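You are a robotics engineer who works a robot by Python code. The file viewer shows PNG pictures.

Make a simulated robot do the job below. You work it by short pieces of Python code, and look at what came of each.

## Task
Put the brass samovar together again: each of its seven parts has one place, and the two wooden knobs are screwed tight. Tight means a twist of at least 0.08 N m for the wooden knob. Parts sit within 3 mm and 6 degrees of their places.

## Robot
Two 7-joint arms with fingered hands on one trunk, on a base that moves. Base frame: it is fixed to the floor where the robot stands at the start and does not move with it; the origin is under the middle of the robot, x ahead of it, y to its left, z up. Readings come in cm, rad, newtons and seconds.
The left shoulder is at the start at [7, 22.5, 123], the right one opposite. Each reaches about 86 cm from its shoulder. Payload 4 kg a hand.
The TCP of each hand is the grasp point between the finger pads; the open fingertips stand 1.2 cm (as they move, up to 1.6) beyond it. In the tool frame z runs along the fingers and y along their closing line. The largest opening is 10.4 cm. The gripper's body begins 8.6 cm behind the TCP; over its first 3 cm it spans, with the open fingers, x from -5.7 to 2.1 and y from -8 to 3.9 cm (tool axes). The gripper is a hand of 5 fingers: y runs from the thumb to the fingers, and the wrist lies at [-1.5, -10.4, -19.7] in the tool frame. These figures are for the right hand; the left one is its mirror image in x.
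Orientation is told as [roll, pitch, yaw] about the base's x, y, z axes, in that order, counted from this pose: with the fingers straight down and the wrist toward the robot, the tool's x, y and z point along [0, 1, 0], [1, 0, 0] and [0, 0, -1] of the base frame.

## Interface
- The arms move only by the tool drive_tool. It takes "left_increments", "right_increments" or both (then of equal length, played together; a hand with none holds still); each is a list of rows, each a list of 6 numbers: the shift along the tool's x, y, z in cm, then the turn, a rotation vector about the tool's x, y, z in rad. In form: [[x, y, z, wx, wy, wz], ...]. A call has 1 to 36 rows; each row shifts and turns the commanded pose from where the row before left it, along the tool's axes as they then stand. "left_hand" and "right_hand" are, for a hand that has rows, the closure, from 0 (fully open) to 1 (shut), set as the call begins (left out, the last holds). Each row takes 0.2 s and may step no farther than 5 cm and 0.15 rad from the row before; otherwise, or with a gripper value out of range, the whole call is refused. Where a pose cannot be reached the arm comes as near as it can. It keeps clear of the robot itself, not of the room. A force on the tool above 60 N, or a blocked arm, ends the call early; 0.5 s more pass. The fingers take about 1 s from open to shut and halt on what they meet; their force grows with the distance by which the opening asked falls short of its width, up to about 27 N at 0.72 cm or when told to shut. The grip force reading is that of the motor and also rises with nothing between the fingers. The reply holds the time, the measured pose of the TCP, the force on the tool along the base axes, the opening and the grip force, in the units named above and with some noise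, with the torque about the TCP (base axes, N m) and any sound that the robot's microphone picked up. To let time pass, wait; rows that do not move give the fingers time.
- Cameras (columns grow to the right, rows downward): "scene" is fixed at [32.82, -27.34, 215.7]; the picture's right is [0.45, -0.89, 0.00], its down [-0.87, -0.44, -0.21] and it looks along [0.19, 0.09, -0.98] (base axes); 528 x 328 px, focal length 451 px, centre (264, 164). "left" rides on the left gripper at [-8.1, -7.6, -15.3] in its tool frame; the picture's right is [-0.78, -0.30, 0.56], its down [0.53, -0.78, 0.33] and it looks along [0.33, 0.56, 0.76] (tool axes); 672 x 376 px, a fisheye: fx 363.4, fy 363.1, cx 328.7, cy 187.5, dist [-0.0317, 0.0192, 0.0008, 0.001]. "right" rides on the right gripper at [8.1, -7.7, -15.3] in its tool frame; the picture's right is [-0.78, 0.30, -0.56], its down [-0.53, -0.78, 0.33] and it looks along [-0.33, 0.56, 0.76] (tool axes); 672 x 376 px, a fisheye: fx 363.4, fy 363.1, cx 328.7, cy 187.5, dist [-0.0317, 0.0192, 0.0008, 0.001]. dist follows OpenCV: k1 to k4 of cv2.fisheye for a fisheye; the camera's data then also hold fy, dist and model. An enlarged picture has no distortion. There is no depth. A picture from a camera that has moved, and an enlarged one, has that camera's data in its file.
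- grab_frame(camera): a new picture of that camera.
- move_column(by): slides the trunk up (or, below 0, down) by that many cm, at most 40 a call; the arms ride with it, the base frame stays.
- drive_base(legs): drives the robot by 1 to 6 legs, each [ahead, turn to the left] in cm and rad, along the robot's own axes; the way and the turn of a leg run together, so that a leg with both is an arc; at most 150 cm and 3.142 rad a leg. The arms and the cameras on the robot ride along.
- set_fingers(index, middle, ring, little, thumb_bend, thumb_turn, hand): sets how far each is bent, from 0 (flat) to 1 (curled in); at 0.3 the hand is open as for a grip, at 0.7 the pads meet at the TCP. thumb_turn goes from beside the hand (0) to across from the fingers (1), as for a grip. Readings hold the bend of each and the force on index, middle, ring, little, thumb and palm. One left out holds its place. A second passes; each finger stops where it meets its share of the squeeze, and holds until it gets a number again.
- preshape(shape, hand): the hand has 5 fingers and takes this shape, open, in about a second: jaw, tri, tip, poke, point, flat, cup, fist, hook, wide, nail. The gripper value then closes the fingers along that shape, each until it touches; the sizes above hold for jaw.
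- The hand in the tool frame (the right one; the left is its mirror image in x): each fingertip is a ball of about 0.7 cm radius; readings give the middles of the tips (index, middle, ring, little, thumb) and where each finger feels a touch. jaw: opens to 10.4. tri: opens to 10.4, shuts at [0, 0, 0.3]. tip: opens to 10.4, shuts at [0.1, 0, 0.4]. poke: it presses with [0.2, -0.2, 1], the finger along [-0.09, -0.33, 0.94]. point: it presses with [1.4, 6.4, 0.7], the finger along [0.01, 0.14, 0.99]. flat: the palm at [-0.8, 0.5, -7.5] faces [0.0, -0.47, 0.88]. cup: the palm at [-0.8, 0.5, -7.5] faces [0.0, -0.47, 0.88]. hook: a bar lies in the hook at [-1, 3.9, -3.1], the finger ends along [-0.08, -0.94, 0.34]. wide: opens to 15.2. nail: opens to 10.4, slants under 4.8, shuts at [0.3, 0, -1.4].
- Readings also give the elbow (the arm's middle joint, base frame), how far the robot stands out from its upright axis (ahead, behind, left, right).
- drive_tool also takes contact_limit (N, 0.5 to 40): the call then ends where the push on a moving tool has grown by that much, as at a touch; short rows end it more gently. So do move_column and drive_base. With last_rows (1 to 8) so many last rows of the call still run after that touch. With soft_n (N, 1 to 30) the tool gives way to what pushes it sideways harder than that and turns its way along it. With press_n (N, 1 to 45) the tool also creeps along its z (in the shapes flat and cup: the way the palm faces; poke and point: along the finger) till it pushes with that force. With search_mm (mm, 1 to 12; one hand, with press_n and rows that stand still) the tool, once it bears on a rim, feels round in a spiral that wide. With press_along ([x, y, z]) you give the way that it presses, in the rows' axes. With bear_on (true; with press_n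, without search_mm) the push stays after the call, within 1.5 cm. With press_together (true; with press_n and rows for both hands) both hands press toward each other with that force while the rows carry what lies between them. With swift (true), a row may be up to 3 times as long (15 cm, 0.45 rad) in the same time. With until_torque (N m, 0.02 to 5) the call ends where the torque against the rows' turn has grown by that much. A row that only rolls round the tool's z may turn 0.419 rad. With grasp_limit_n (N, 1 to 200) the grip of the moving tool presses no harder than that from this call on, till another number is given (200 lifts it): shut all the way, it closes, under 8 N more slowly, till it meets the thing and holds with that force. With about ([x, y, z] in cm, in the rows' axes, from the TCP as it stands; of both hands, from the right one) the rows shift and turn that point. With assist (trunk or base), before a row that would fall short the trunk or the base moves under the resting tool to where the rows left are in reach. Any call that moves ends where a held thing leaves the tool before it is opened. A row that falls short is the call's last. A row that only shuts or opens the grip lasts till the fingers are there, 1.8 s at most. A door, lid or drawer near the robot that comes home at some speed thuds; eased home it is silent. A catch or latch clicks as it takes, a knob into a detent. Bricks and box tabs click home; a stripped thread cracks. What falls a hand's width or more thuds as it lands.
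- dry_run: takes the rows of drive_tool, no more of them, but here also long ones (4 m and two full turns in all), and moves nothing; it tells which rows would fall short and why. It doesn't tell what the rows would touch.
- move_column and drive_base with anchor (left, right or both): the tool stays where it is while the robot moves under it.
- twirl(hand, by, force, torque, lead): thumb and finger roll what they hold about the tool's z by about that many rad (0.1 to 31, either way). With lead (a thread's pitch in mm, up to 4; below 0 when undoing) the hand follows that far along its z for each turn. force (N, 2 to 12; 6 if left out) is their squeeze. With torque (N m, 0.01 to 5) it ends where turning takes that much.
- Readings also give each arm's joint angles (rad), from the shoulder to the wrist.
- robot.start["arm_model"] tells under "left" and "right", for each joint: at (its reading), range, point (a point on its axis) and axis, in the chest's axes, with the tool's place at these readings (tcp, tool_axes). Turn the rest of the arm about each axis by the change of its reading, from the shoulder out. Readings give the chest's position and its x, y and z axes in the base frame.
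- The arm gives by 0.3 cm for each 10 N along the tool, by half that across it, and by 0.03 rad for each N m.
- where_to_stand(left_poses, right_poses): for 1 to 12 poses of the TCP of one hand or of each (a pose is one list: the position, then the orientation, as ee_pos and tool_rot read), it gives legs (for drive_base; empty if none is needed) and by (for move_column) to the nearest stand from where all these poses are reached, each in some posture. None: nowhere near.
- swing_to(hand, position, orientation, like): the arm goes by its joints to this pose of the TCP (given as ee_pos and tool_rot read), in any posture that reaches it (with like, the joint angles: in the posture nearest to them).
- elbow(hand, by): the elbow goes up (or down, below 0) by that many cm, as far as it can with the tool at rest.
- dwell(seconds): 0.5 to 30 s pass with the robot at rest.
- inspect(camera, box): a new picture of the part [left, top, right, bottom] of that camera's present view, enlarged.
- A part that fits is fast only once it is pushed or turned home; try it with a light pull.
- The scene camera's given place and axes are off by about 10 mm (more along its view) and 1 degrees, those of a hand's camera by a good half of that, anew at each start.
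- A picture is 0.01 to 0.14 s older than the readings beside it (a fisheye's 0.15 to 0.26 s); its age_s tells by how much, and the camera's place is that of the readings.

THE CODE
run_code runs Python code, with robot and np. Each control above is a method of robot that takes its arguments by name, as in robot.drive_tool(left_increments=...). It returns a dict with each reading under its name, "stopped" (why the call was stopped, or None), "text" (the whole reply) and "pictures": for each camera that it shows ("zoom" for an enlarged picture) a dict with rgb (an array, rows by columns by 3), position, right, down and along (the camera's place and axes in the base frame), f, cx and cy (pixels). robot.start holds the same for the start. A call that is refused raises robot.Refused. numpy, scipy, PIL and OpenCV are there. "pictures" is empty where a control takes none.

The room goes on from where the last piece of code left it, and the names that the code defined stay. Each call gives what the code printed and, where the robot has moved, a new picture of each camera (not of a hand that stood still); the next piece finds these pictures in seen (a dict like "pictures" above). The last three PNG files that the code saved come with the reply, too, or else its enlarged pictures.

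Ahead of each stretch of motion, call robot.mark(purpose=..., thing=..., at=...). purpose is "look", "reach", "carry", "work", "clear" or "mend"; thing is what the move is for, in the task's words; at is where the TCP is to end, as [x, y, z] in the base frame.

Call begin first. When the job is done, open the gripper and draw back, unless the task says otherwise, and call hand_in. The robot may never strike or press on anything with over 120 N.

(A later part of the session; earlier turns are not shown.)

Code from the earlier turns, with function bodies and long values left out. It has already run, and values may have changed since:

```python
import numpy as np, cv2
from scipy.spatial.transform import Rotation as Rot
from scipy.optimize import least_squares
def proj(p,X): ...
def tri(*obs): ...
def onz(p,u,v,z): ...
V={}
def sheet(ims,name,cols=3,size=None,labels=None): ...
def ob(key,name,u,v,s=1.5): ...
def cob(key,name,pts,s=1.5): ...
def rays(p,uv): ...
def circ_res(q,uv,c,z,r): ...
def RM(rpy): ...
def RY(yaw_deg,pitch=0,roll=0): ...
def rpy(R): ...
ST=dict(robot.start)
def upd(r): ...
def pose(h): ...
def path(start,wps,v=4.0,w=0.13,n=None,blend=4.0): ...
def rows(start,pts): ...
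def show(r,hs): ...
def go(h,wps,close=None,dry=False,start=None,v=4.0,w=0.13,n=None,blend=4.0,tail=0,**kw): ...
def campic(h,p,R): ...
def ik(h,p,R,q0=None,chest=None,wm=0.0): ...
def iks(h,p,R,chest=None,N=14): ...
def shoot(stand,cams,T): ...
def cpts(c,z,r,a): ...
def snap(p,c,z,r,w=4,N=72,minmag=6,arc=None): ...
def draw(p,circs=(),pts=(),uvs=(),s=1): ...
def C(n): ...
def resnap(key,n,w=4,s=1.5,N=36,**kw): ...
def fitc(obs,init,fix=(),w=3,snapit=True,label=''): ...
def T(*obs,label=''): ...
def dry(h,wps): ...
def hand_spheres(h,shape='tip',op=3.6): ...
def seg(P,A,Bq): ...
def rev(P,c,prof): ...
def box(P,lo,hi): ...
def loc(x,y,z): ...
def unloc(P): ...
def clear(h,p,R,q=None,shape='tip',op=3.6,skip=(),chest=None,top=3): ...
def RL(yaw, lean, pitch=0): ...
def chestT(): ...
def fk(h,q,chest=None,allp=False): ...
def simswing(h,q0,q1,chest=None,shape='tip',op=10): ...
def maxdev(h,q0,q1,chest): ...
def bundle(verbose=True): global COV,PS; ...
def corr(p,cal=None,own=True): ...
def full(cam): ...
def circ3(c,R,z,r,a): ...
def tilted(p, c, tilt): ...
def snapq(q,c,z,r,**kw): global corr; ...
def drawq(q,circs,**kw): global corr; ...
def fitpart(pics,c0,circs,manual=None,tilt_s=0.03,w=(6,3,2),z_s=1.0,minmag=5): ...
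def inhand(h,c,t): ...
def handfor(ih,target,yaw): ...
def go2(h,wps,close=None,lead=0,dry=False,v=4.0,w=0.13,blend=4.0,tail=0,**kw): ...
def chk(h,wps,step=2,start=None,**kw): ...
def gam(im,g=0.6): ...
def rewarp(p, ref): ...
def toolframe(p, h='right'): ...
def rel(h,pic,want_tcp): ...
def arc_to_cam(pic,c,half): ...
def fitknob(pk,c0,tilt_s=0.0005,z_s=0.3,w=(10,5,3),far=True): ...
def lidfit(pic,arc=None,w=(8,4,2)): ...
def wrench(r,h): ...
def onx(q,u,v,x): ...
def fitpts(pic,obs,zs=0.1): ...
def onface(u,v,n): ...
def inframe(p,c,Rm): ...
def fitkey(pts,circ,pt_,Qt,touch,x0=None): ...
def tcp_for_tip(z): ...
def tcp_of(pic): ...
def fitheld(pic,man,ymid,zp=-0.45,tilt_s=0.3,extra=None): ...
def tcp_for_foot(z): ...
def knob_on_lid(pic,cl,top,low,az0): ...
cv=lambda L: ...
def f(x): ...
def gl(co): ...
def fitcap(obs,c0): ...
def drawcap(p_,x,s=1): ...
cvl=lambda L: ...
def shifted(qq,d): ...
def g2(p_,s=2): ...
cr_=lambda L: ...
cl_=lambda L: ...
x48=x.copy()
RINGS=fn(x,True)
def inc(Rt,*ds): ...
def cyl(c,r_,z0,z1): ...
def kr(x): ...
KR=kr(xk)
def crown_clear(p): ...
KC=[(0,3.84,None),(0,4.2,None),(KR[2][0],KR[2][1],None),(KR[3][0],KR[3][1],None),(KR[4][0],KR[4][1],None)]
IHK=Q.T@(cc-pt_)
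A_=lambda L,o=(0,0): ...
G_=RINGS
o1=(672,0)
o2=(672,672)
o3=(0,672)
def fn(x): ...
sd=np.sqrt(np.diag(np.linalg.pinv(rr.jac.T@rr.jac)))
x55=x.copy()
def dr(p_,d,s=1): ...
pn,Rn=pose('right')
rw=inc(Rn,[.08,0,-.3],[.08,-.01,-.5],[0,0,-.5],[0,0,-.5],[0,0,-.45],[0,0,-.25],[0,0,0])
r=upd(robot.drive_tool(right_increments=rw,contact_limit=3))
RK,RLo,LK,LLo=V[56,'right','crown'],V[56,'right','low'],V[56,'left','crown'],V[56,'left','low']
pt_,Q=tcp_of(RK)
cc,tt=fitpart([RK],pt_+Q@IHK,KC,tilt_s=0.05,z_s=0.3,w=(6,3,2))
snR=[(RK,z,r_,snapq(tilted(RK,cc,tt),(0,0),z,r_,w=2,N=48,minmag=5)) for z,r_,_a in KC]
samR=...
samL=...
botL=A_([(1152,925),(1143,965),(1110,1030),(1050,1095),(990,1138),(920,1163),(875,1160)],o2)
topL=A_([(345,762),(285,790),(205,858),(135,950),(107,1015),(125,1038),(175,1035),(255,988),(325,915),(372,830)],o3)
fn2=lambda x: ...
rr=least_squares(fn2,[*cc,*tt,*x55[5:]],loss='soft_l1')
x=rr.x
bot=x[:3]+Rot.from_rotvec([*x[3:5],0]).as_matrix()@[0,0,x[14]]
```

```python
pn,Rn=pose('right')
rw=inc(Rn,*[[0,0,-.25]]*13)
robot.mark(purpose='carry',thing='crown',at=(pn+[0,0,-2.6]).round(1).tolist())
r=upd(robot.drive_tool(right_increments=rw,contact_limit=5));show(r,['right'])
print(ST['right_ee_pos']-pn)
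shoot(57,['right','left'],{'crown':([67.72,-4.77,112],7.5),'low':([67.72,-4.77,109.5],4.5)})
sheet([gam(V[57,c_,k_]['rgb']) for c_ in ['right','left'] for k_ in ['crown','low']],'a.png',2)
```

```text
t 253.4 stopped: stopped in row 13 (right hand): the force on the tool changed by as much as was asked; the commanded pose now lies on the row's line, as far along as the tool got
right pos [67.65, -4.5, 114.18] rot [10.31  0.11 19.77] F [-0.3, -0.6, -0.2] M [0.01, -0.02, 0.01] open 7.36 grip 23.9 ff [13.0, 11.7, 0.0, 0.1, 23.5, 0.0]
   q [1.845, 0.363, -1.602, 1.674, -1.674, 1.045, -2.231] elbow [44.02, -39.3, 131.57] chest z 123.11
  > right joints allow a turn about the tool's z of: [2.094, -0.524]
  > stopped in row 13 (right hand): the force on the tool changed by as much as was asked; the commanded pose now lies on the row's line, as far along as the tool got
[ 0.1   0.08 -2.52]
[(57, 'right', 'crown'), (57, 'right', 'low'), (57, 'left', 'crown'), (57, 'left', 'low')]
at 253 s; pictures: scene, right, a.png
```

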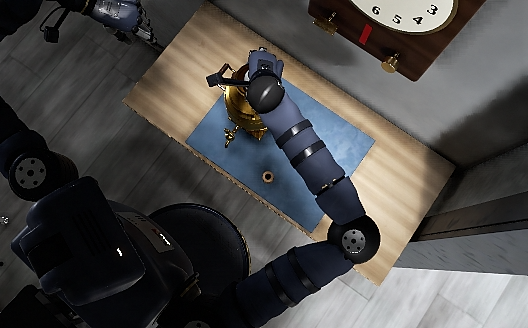

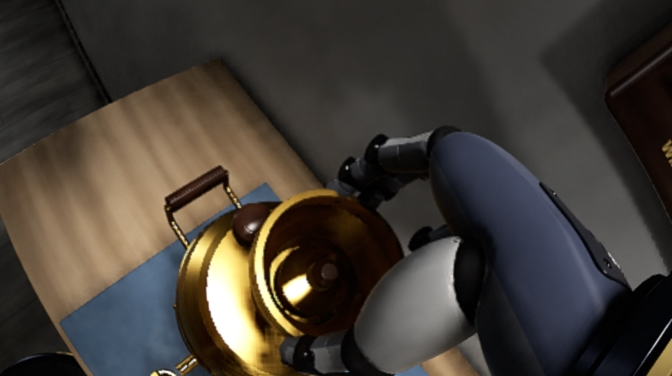

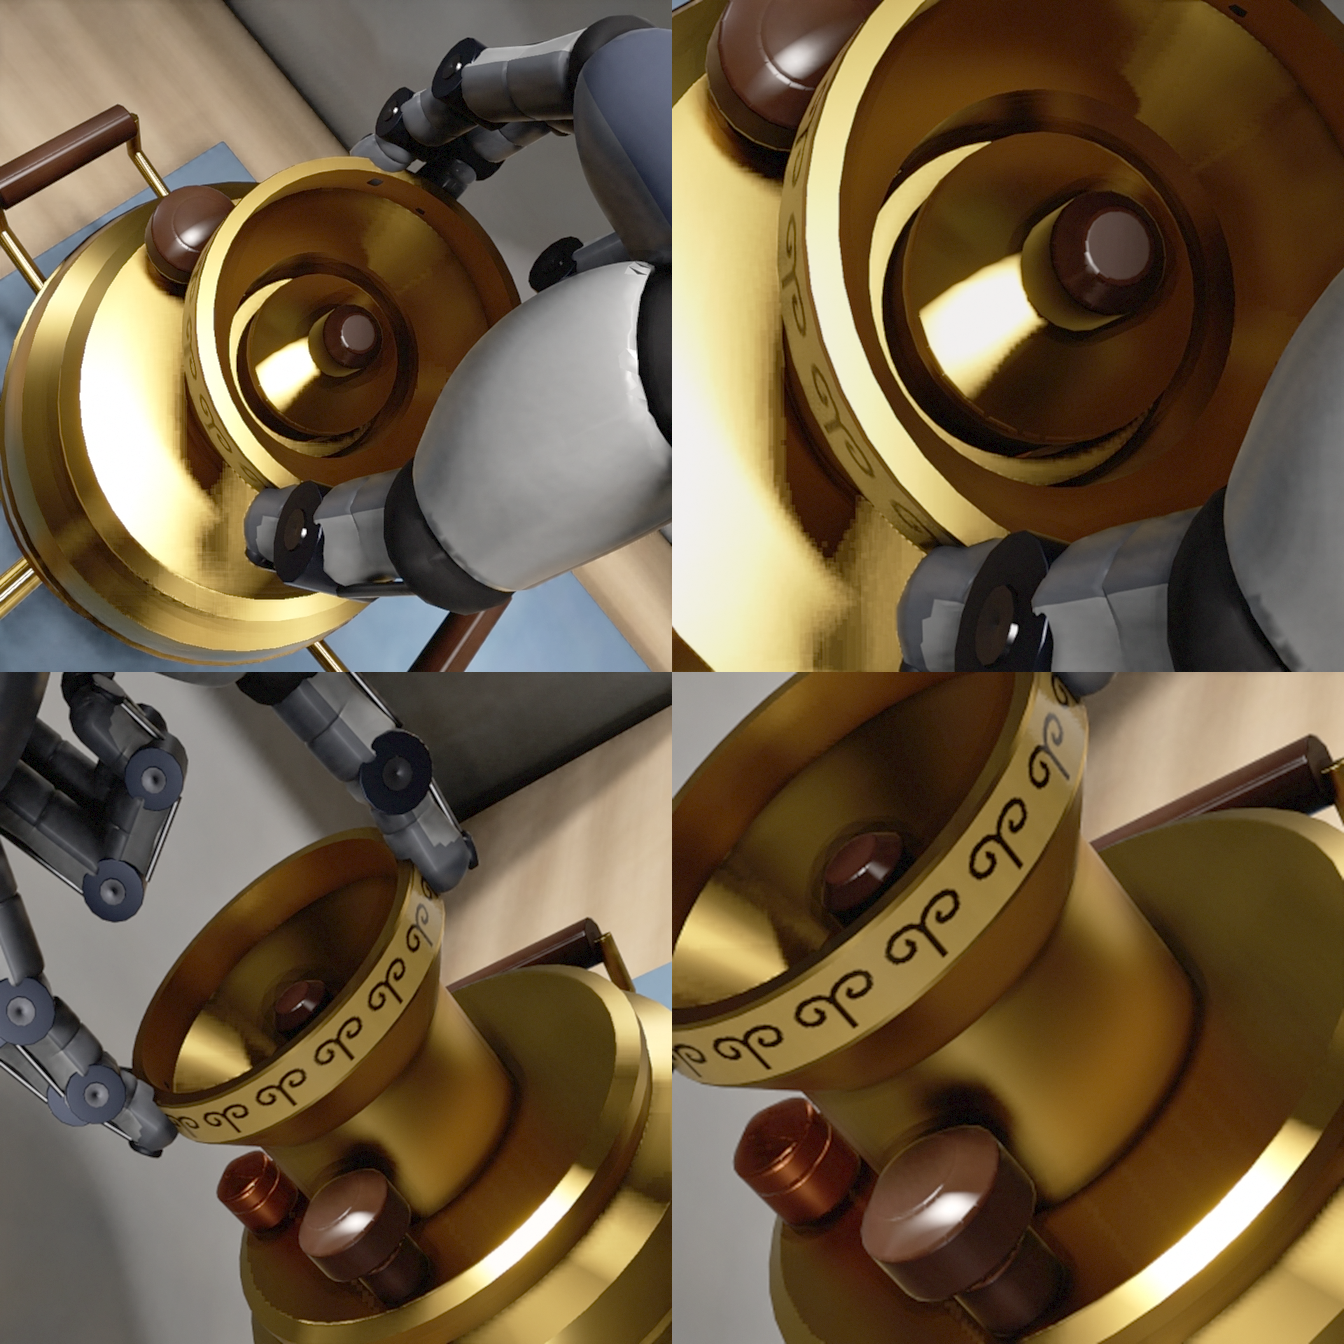

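```python
pn,Rn=pose('right')
robot.mark(purpose='work',thing='crown',at=pn.round(1).tolist())
r=upd(robot.drive_tool(right_increments=[[0]*6]*6,press_n=12,press_along=[float(a) for a in Rn.T@[0,0,-1.]]));show(r,['right'])
print(ST['right_ee_pos']-pn)
pn,Rn=pose('right')
wp=[(pn+[0,0,4.5],Rn),(np.array([60,-12,121.5]),RL(12,-6)),(np.array([52,-23,119]),RL(0,0))]
for p_,R_ in path(pose('right'),wp,v=3.2,blend=2.0): print(p_.round(1),clear('right',p_,R_,shape='tri',op=10.2,skip=('crown','table'),top=2))
_=go2('right',wp,dry=True,v=3.2,blend=2.0)
```

```text
t 254.9 stopped: None
right pos [67.59, -4.5, 114.08] rot [10.37 -0.17 19.65] F [1.0, 0.0, 10.2] M [-0.03, 0.03, 0.01] open 7.31 grip 23.9 ff [13.0, 11.6, 0.0, 0.1, 23.5, 0.0]
   q [1.841, 0.365, -1.602, 1.674, -1.681, 1.04, -2.229] elbow [43.81, -39.27, 131.38] chest z 123.07
  > right joints allow a turn about the tool's z of: [2.094, -0.524]
[-0.06  0.   -0.1 ]
[ 67.6  -4.5 115.1] [(3.7, 'cap', 'finger'), (3.7, 'vent', 'finger')]
[ 67.6  -4.5 117. ] [(5.0, 'cap', 'finger'), (5.0, 'capgrip', 'finger')]
[ 66.6  -5.5 118.9] [(5.5, 'capgrip', 'finger'), (6.1, 'cap', 'finger')]
[ 64.6  -7.4 119.7] [(5.4, 'capgrip', 'finger'), (6.6, 'cap', 'finger')]
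[ 62.6  -9.4 120.5] [(6.2, 'capgrip', 'finger'), (7.5, 'cap', 'finger')]
[ 60.6 -11.4 121.2] [(7.8, 'capgrip', 'finger'), (8.6, 'cap', 'finger')]
[ 58.8 -13.6 121.1] [(9.2, 'knobR', 'finger'), (9.5, 'capgrip', 'finger')]
[ 57.1 -16.  120.6] [(9.8, 'knobR', 'finger'), (11.4, 'cap', 'finger')]
[ 55.4 -18.3 120.1] [(11.3, 'knobR', 'finger'), (13.4, 'body', 'finger')]
[ 53.7 -20.7 119.5] [(13.3, 'knobR', 'finger'), (14.1, 'hR', 'finger')]
[ 52.6 -22.2 119.2] [(14.7, 'hR', 'finger'), (14.9, 'knobR', 'finger')]
[ 52. -23. 119.] [(15.1, 'hR', 'finger'), (15.7, 'knobR', 'finger')]
12 rows: every row is in reach
at 255 s; pictures: scene
```

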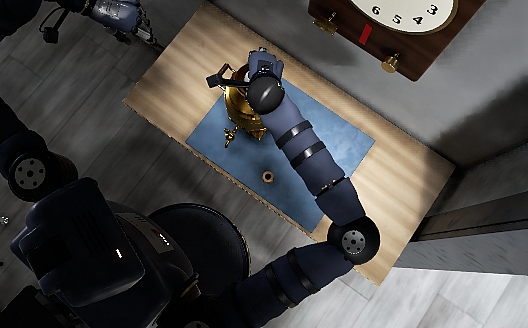

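```python
fin=np.array([51.,-21,119.5])
robot.mark(purpose='clear',thing='crown',at=fin.tolist())
wp=[(pn+[0,0,4.8],Rn),(np.array([60,-11.5,121.5]),RL(19,-5)),(fin,RL(18,0))]
body=rows(pose('right'),path(pose('right'),wp,3.2,0.13,None,2.0))
rw=inc(Rn,[0,0,.2],[0,0,.1],[0,0,0],[0,0,0])+body
print(robot.dry_run(right_increments=rw)['text'].split('\n')[0])
r=upd(robot.drive_tool(right_increments=rw,right_hand=0.0));show(r,['right','left'])
shoot(58,['right','left','scene'],{'all':([66,-4.75,102],17),'top':([67.72,-4.77,110.5],8),'tap':([56.6,-3.4,98.5],5)})
sheet([gam(V[58,c_,k_]['rgb']) for c_,k_ in [('right','all'),('right','top'),('left','top'),('scene','all')] if (58,c_,k_) in V],'a.png',2)
sheet([gam(V[58,c_,k_]['rgb']) for c_,k_ in [('right','tap'),('left','tap'),('scene','tap'),('scene','top')] if (58,c_,k_) in V],'b.png',2)
```

```text
every row is in reach
t 258.4 stopped: None
right pos [51.22, -21.05, 119.16] rot [-0.06  0.17 18.33] F [0.2, -0.4, -0.1] M [-0.02, -0.01, 0.03] open 10.15 grip 0.0 ff [0.1, 0.0, 0.0, 0.1, 0.1, 0.0]
   q [2.046, 0.972, -1.482, 2.286, -1.529, 1.316, -2.276] elbow [28.38, -52.69, 132.73] chest z 123.22
left pos [62.09, 21.79, 117.84] rot [ -0.06 -12.15 -72.08] F [-0.1, -0.1, -0.4] M [0.0, -0.02, 0.02] open 4.98 grip 0.1 ff [0.0, 0.1, 0.1, 0.0, 0.0, 0.1]
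   q [1.635, 1.539, -1.25, 1.967, 2.199, -1.203, -0.599] elbow [34.85, 51.89, 123.87] chest z 123.22
  > right joints allow a turn about the tool's z of: [5.76, -0.524]
[(58, 'right', 'all'), (58, 'right', 'top'), (58, 'right', 'tap'), (58, 'left', 'all'), (58, 'left', 'top'), (58, 'left', 'tap'), (58, 'scene', 'all'), (58, 'scene', 'top'), (58, 'scene', 'tap')]
at 258 s; pictures: scene, right, a.png, b.png
```

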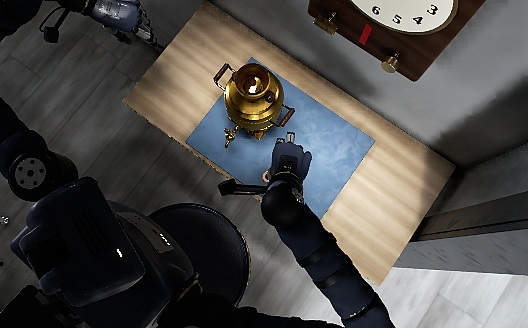

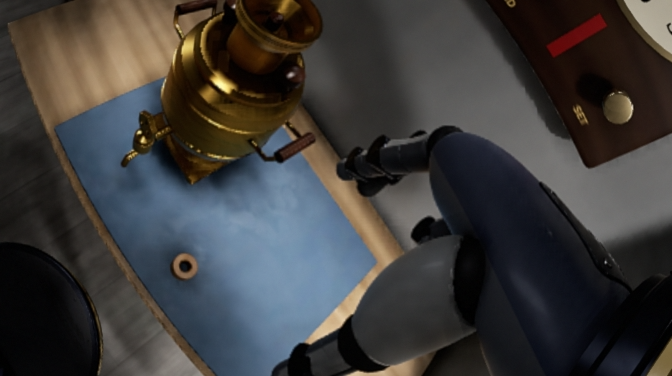

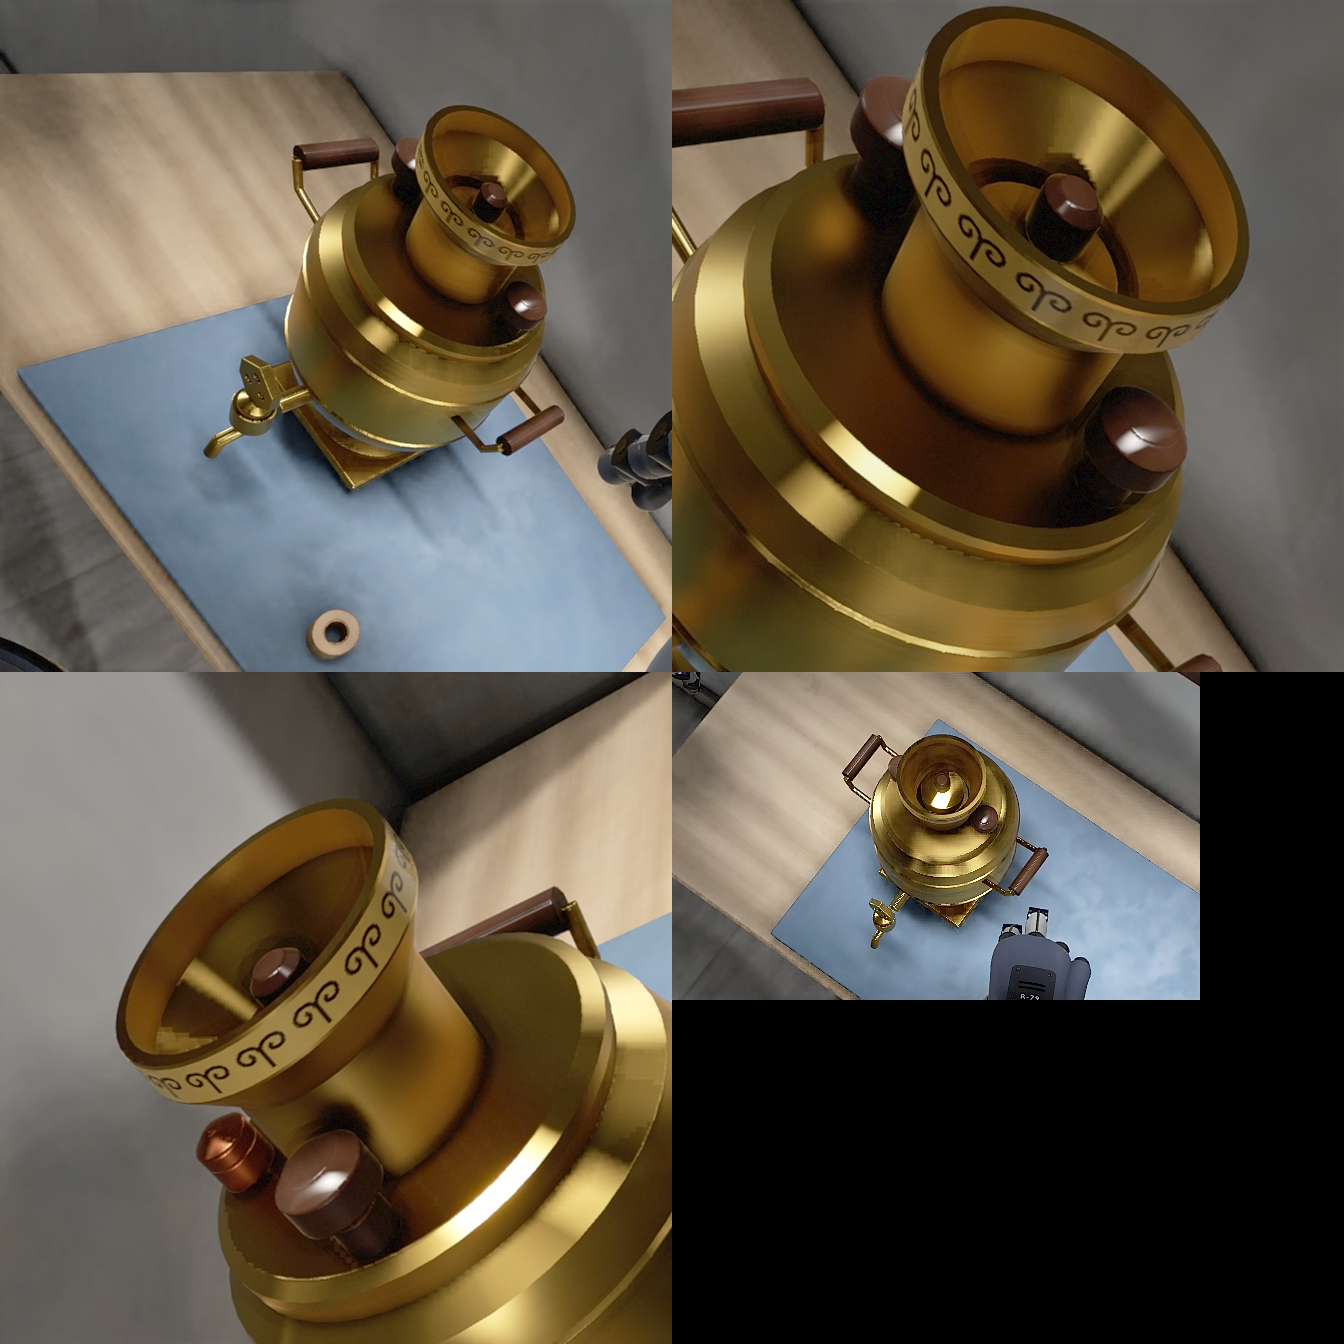

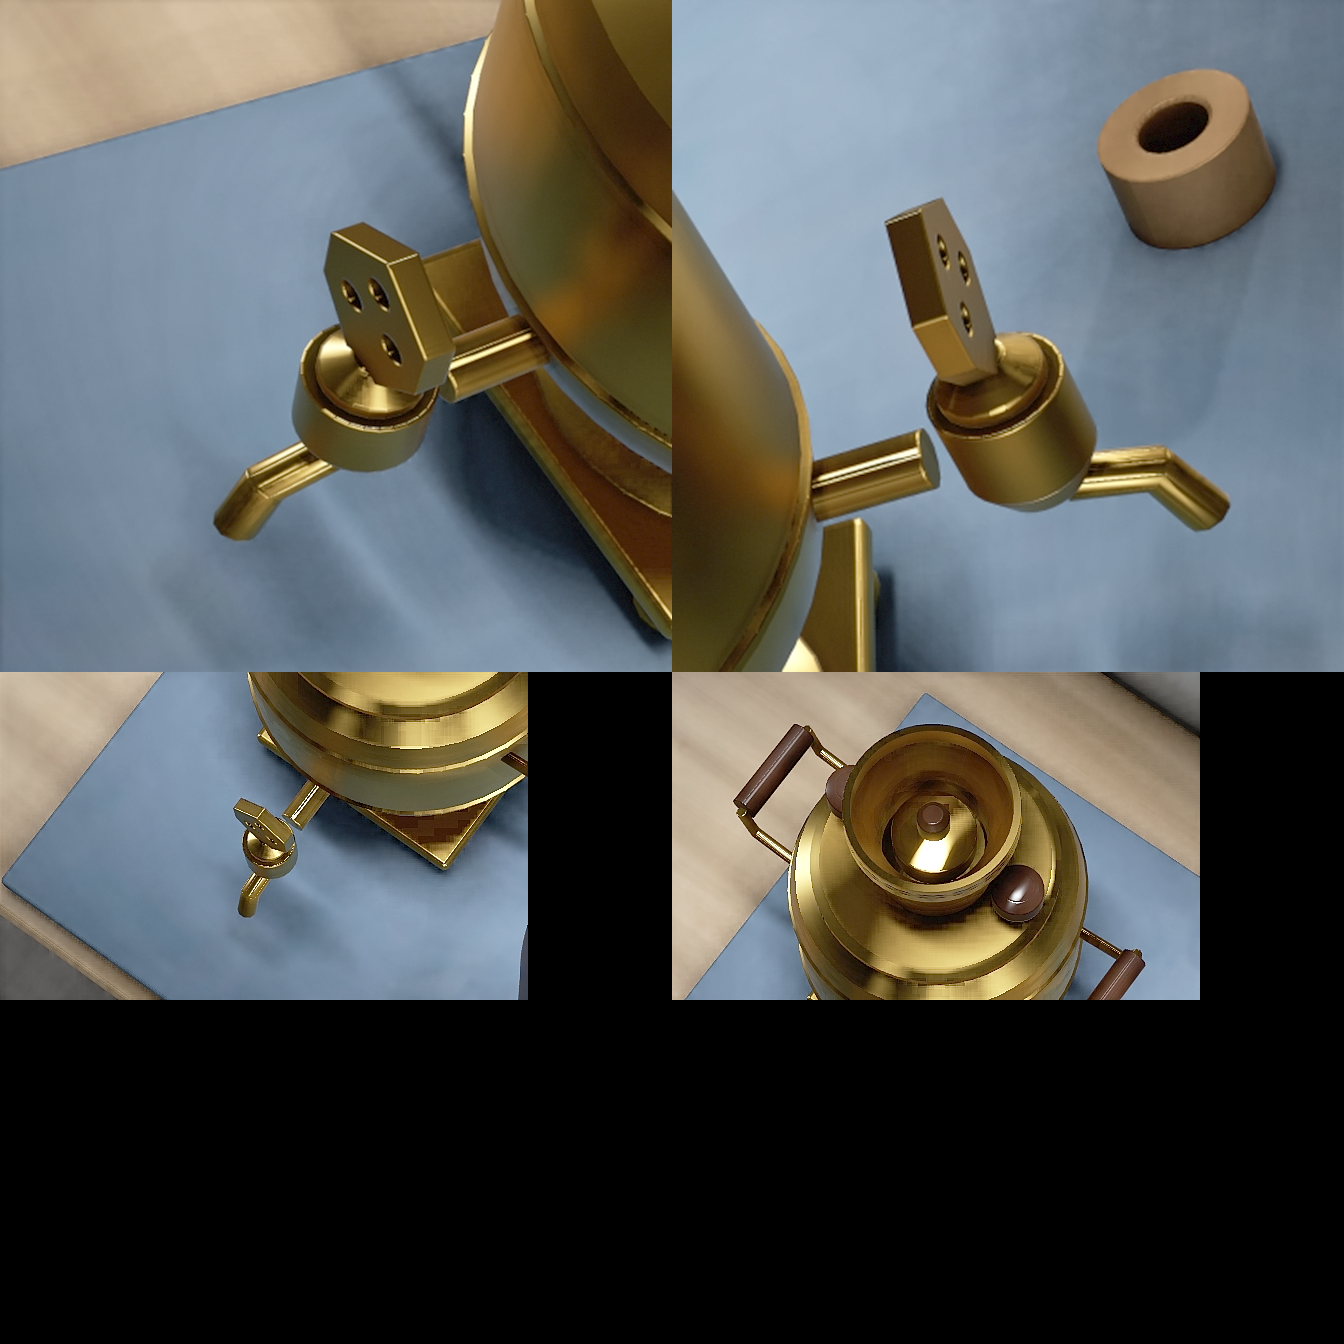

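```python
pk=V[58,'right','top']
cc,tt=fitpart([pk],[67.6,-4.75,114.35],[(0,3.84,None),(0,4.2,None)],tilt_s=0.1,z_s=0.5,w=(14,8,4,2))
lf=fitpart([pk],[cc[0],cc[1],cc[2]-6.5],[(0,5.8,None)],tilt_s=0.05,z_s=0.5,w=(8,4,2))[0]
print('crown top over plate',cc-lf)
qk=corr(pk)
kR=onz(qk,1142-672,428,lf[2]+2.95);print('knob right azimuth',np.degrees(np.arctan2(*(kR[:2]-lf[:2])[::-1])),np.hypot(*(kR[:2]-lf[:2])))
early=[k for k in V if 'tap' in str(k[2]) and k[0]<12];print(early)
sheet([gam(draw(pk,[(cc[:2],cc[2],3.84),(cc[:2],cc[2],4.2),(lf[:2],lf[2],5.8),(cc[:2],lf[2],3.0)]))]+[gam(V[k]['rgb']) for k in early[:3]],'a.png',2)
```

```text
part at [ 67.208  -4.902 114.711] tilt deg [ 1.402 -0.854] rms 0.84 n 74 sd [0.041 0.021 0.034] [0.126 0.16 ]
part at [ 67.516  -4.8   108.098] tilt deg [-0.837 -0.755] rms 0.66 n 38 sd [0.041 0.021 0.045] [0.186 0.189]
crown top over plate [-0.308 -0.102  6.613]
knob right azimuth -99.87519427575727 4.8622258505483025
[(0, 'scene', 'tap'), (0, 'right', 'tap'), (0, 'left', 'tap'), (1, 'scene', 'tap'), (1, 'right', 'tap'), (2, 'right', 'tap')]
at 258 s; pictures: a.png
```

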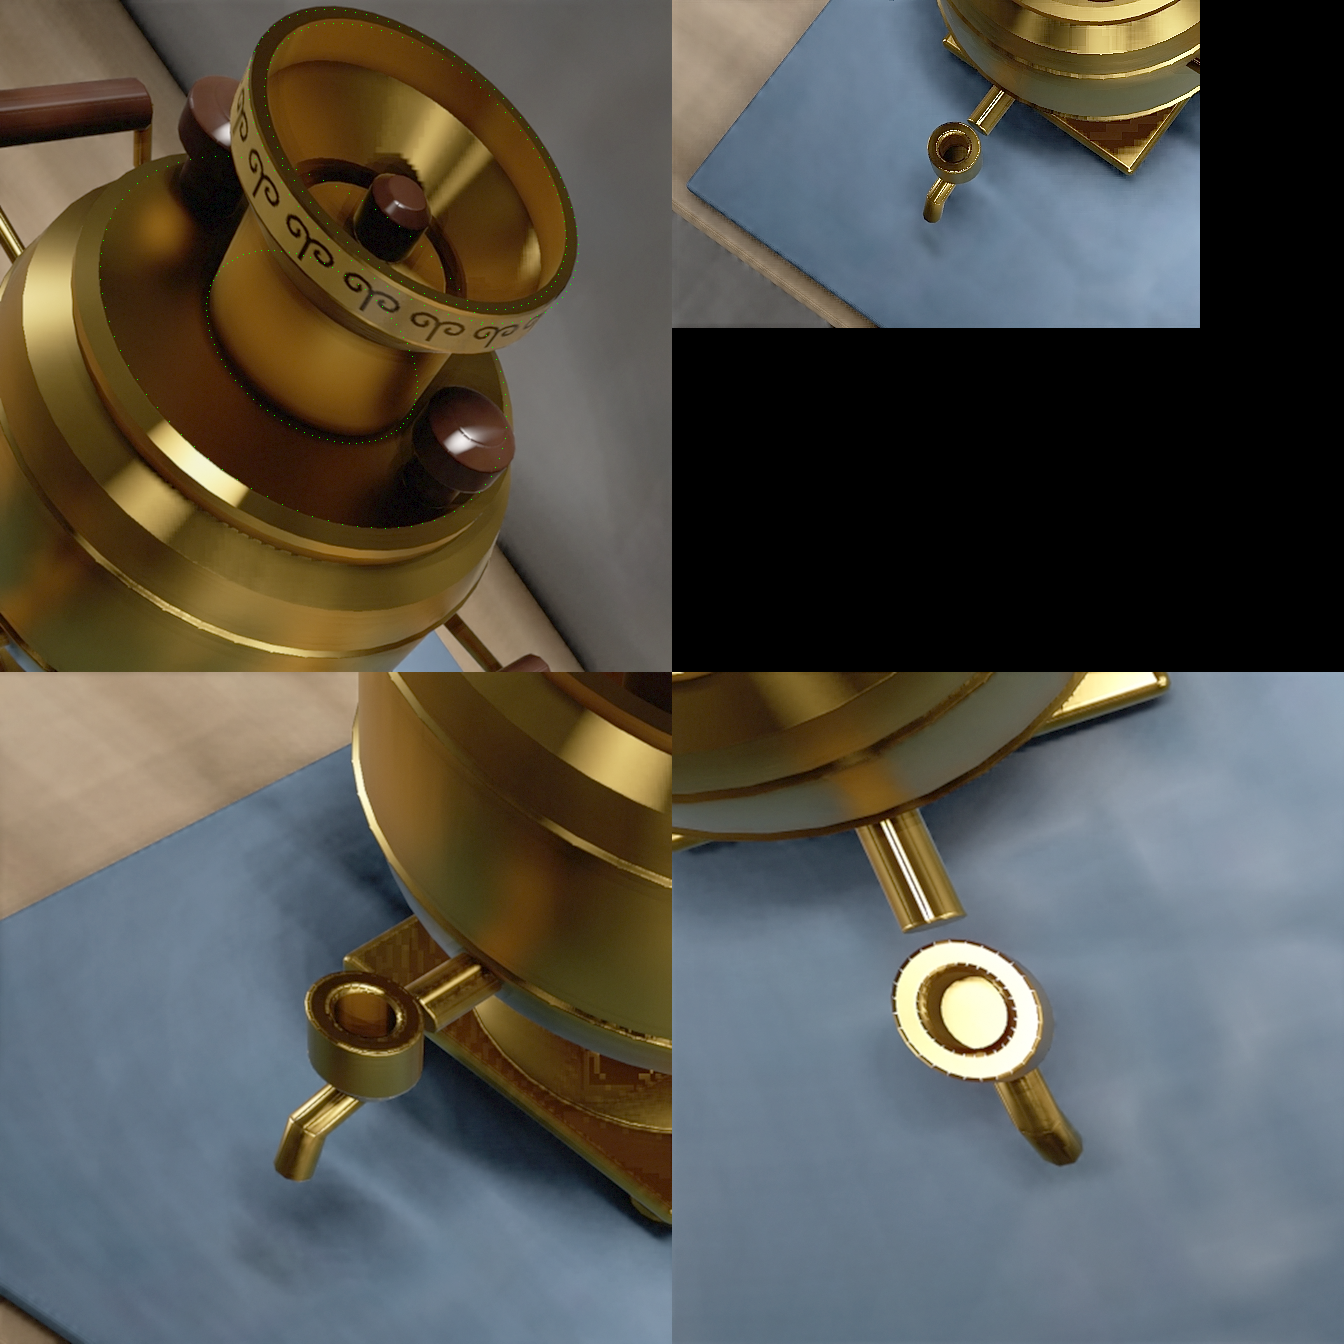

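```python
outer=A_([(1020,6),(960,20),(925,60),(920,110),(945,180),(1000,245),(1070,292),(1140,315),(1200,311),(1240,280),(1250,235),(1225,160),(1160,75),(1090,25)],o1)
inner=A_([(1022,19),(965,35),(940,75),(945,140),(990,210),(1060,268),(1140,298),(1200,292),(1235,250),(1215,165),(1160,90),(1090,38)],o1)
cc,tt=fitpart([pk],[67.5,-4.8,114.6],[(0,3.84,None),(0,4.2,None)],manual=[(pk,0,4.2,outer),(pk,0,3.84,inner)],tilt_s=0.1,z_s=0.5,w=(2.5,2),minmag=3)
lf,lt=fitpart([pk],[67.52,-4.8,108.1],[(0,5.8,None)],tilt_s=0.005,z_s=0.5,w=(3,2))
print('right: crown over plate',cc-lf)
pl_=V[58,'left','top']
outL=A_([(345,799),(280,820),(200,880),(140,965),(116,1030),(130,1060),(180,1070),(260,1030),(335,955),(380,870),(383,825)],o3)
cl,tl=fitpart([pl_],[67.6,-4.8,114.4],[(0,3.84,None),(0,4.2,None)],manual=[(pl_,0,4.2,outL)],tilt_s=0.1,z_s=0.5,w=(3,2),minmag=3)
plL=A_([(520,936),(565,955),(582,1000),(570,1070),(535,1130),(470,1200),(400,1250),(330,1277),(270,1275)],o3)
ll,_t=fitpart([pl_],[67.6,-4.8,107.9],[(0,5.8,None)],manual=[(pl_,0,5.8,plL)],tilt_s=0.005,z_s=0.5,w=(3,2),minmag=3)
print('left: crown over plate',cl-ll)
def dc(p_,c,t,l):
    im=gam(p_['rgb']).copy();a=np.linspace(0,2*np.pi,140)
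    Ps=[proj(tilted(p_,c,t),cpts((0,0),z,r_,a)) for z,r_ in [(0,3.84),(0,4.2),(-6.55,3.0)]]+[proj(corr(p_),cpts(l[:2],l[2],5.8,a))]
    for s_ in (1,-1):
        e_=np.array([np.cos(np.radians(83.1)),np.sin(np.radians(83.1))]);Ps.append(proj(corr(p_),cpts(l[:2]+s_*4.79*e_,l[2]+2.65,1.29,a)))
    for P in Ps:
        for u,v in P-.5:
            if 0<=u<im.shape[1]-1 and 0<=v<im.shape[0]-1: im[int(round(v)),int(round(u))]=(0,255,0)
    return im
sheet([dc(pk,cc,tt,lf),dc(pl_,cl,tl,ll)],'a.png',2)
```

```text
part at [ 67.513  -4.702 114.548] tilt deg [-0.138 -0.639] rms 0.64 n 82 sd [0.035 0.016 0.027] [0.128 0.116]
part at [ 67.524  -4.788 108.103] tilt deg [-0.425 -0.835] rms 0.75 n 37 sd [0.04  0.021 0.046] [0.191 0.172]
right: crown over plate [-0.012  0.086  6.445]
part at [ 67.587  -4.641 114.407] tilt deg [-0.934 -0.088] rms 0.61 n 72 sd [0.027 0.056 0.028] [0.103 0.114]
part at [ 67.631  -4.826 107.838] tilt deg [-0.466 -0.441] rms 0.70 n 34 sd [0.034 0.063 0.048] [0.152 0.162]
left: crown over plate [-0.044  0.184  6.568]
at 258 s; pictures: a.png
```

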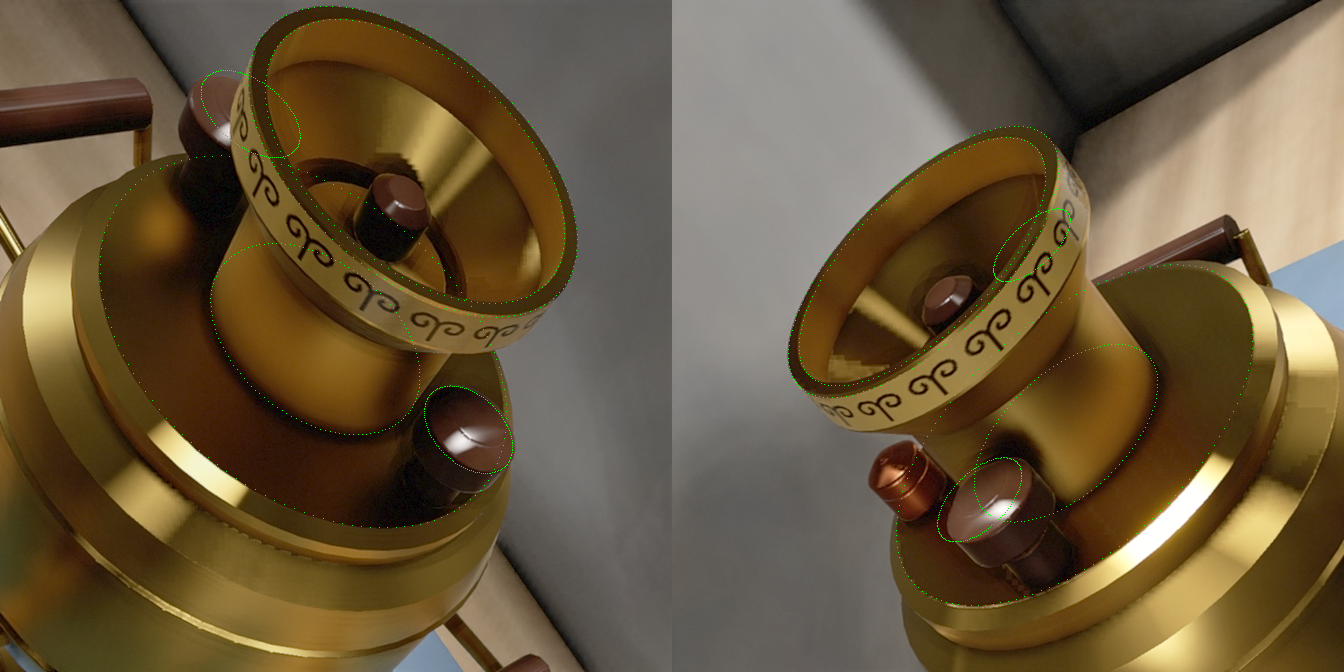

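Request:
hand_in()

```text
Handed in.
```

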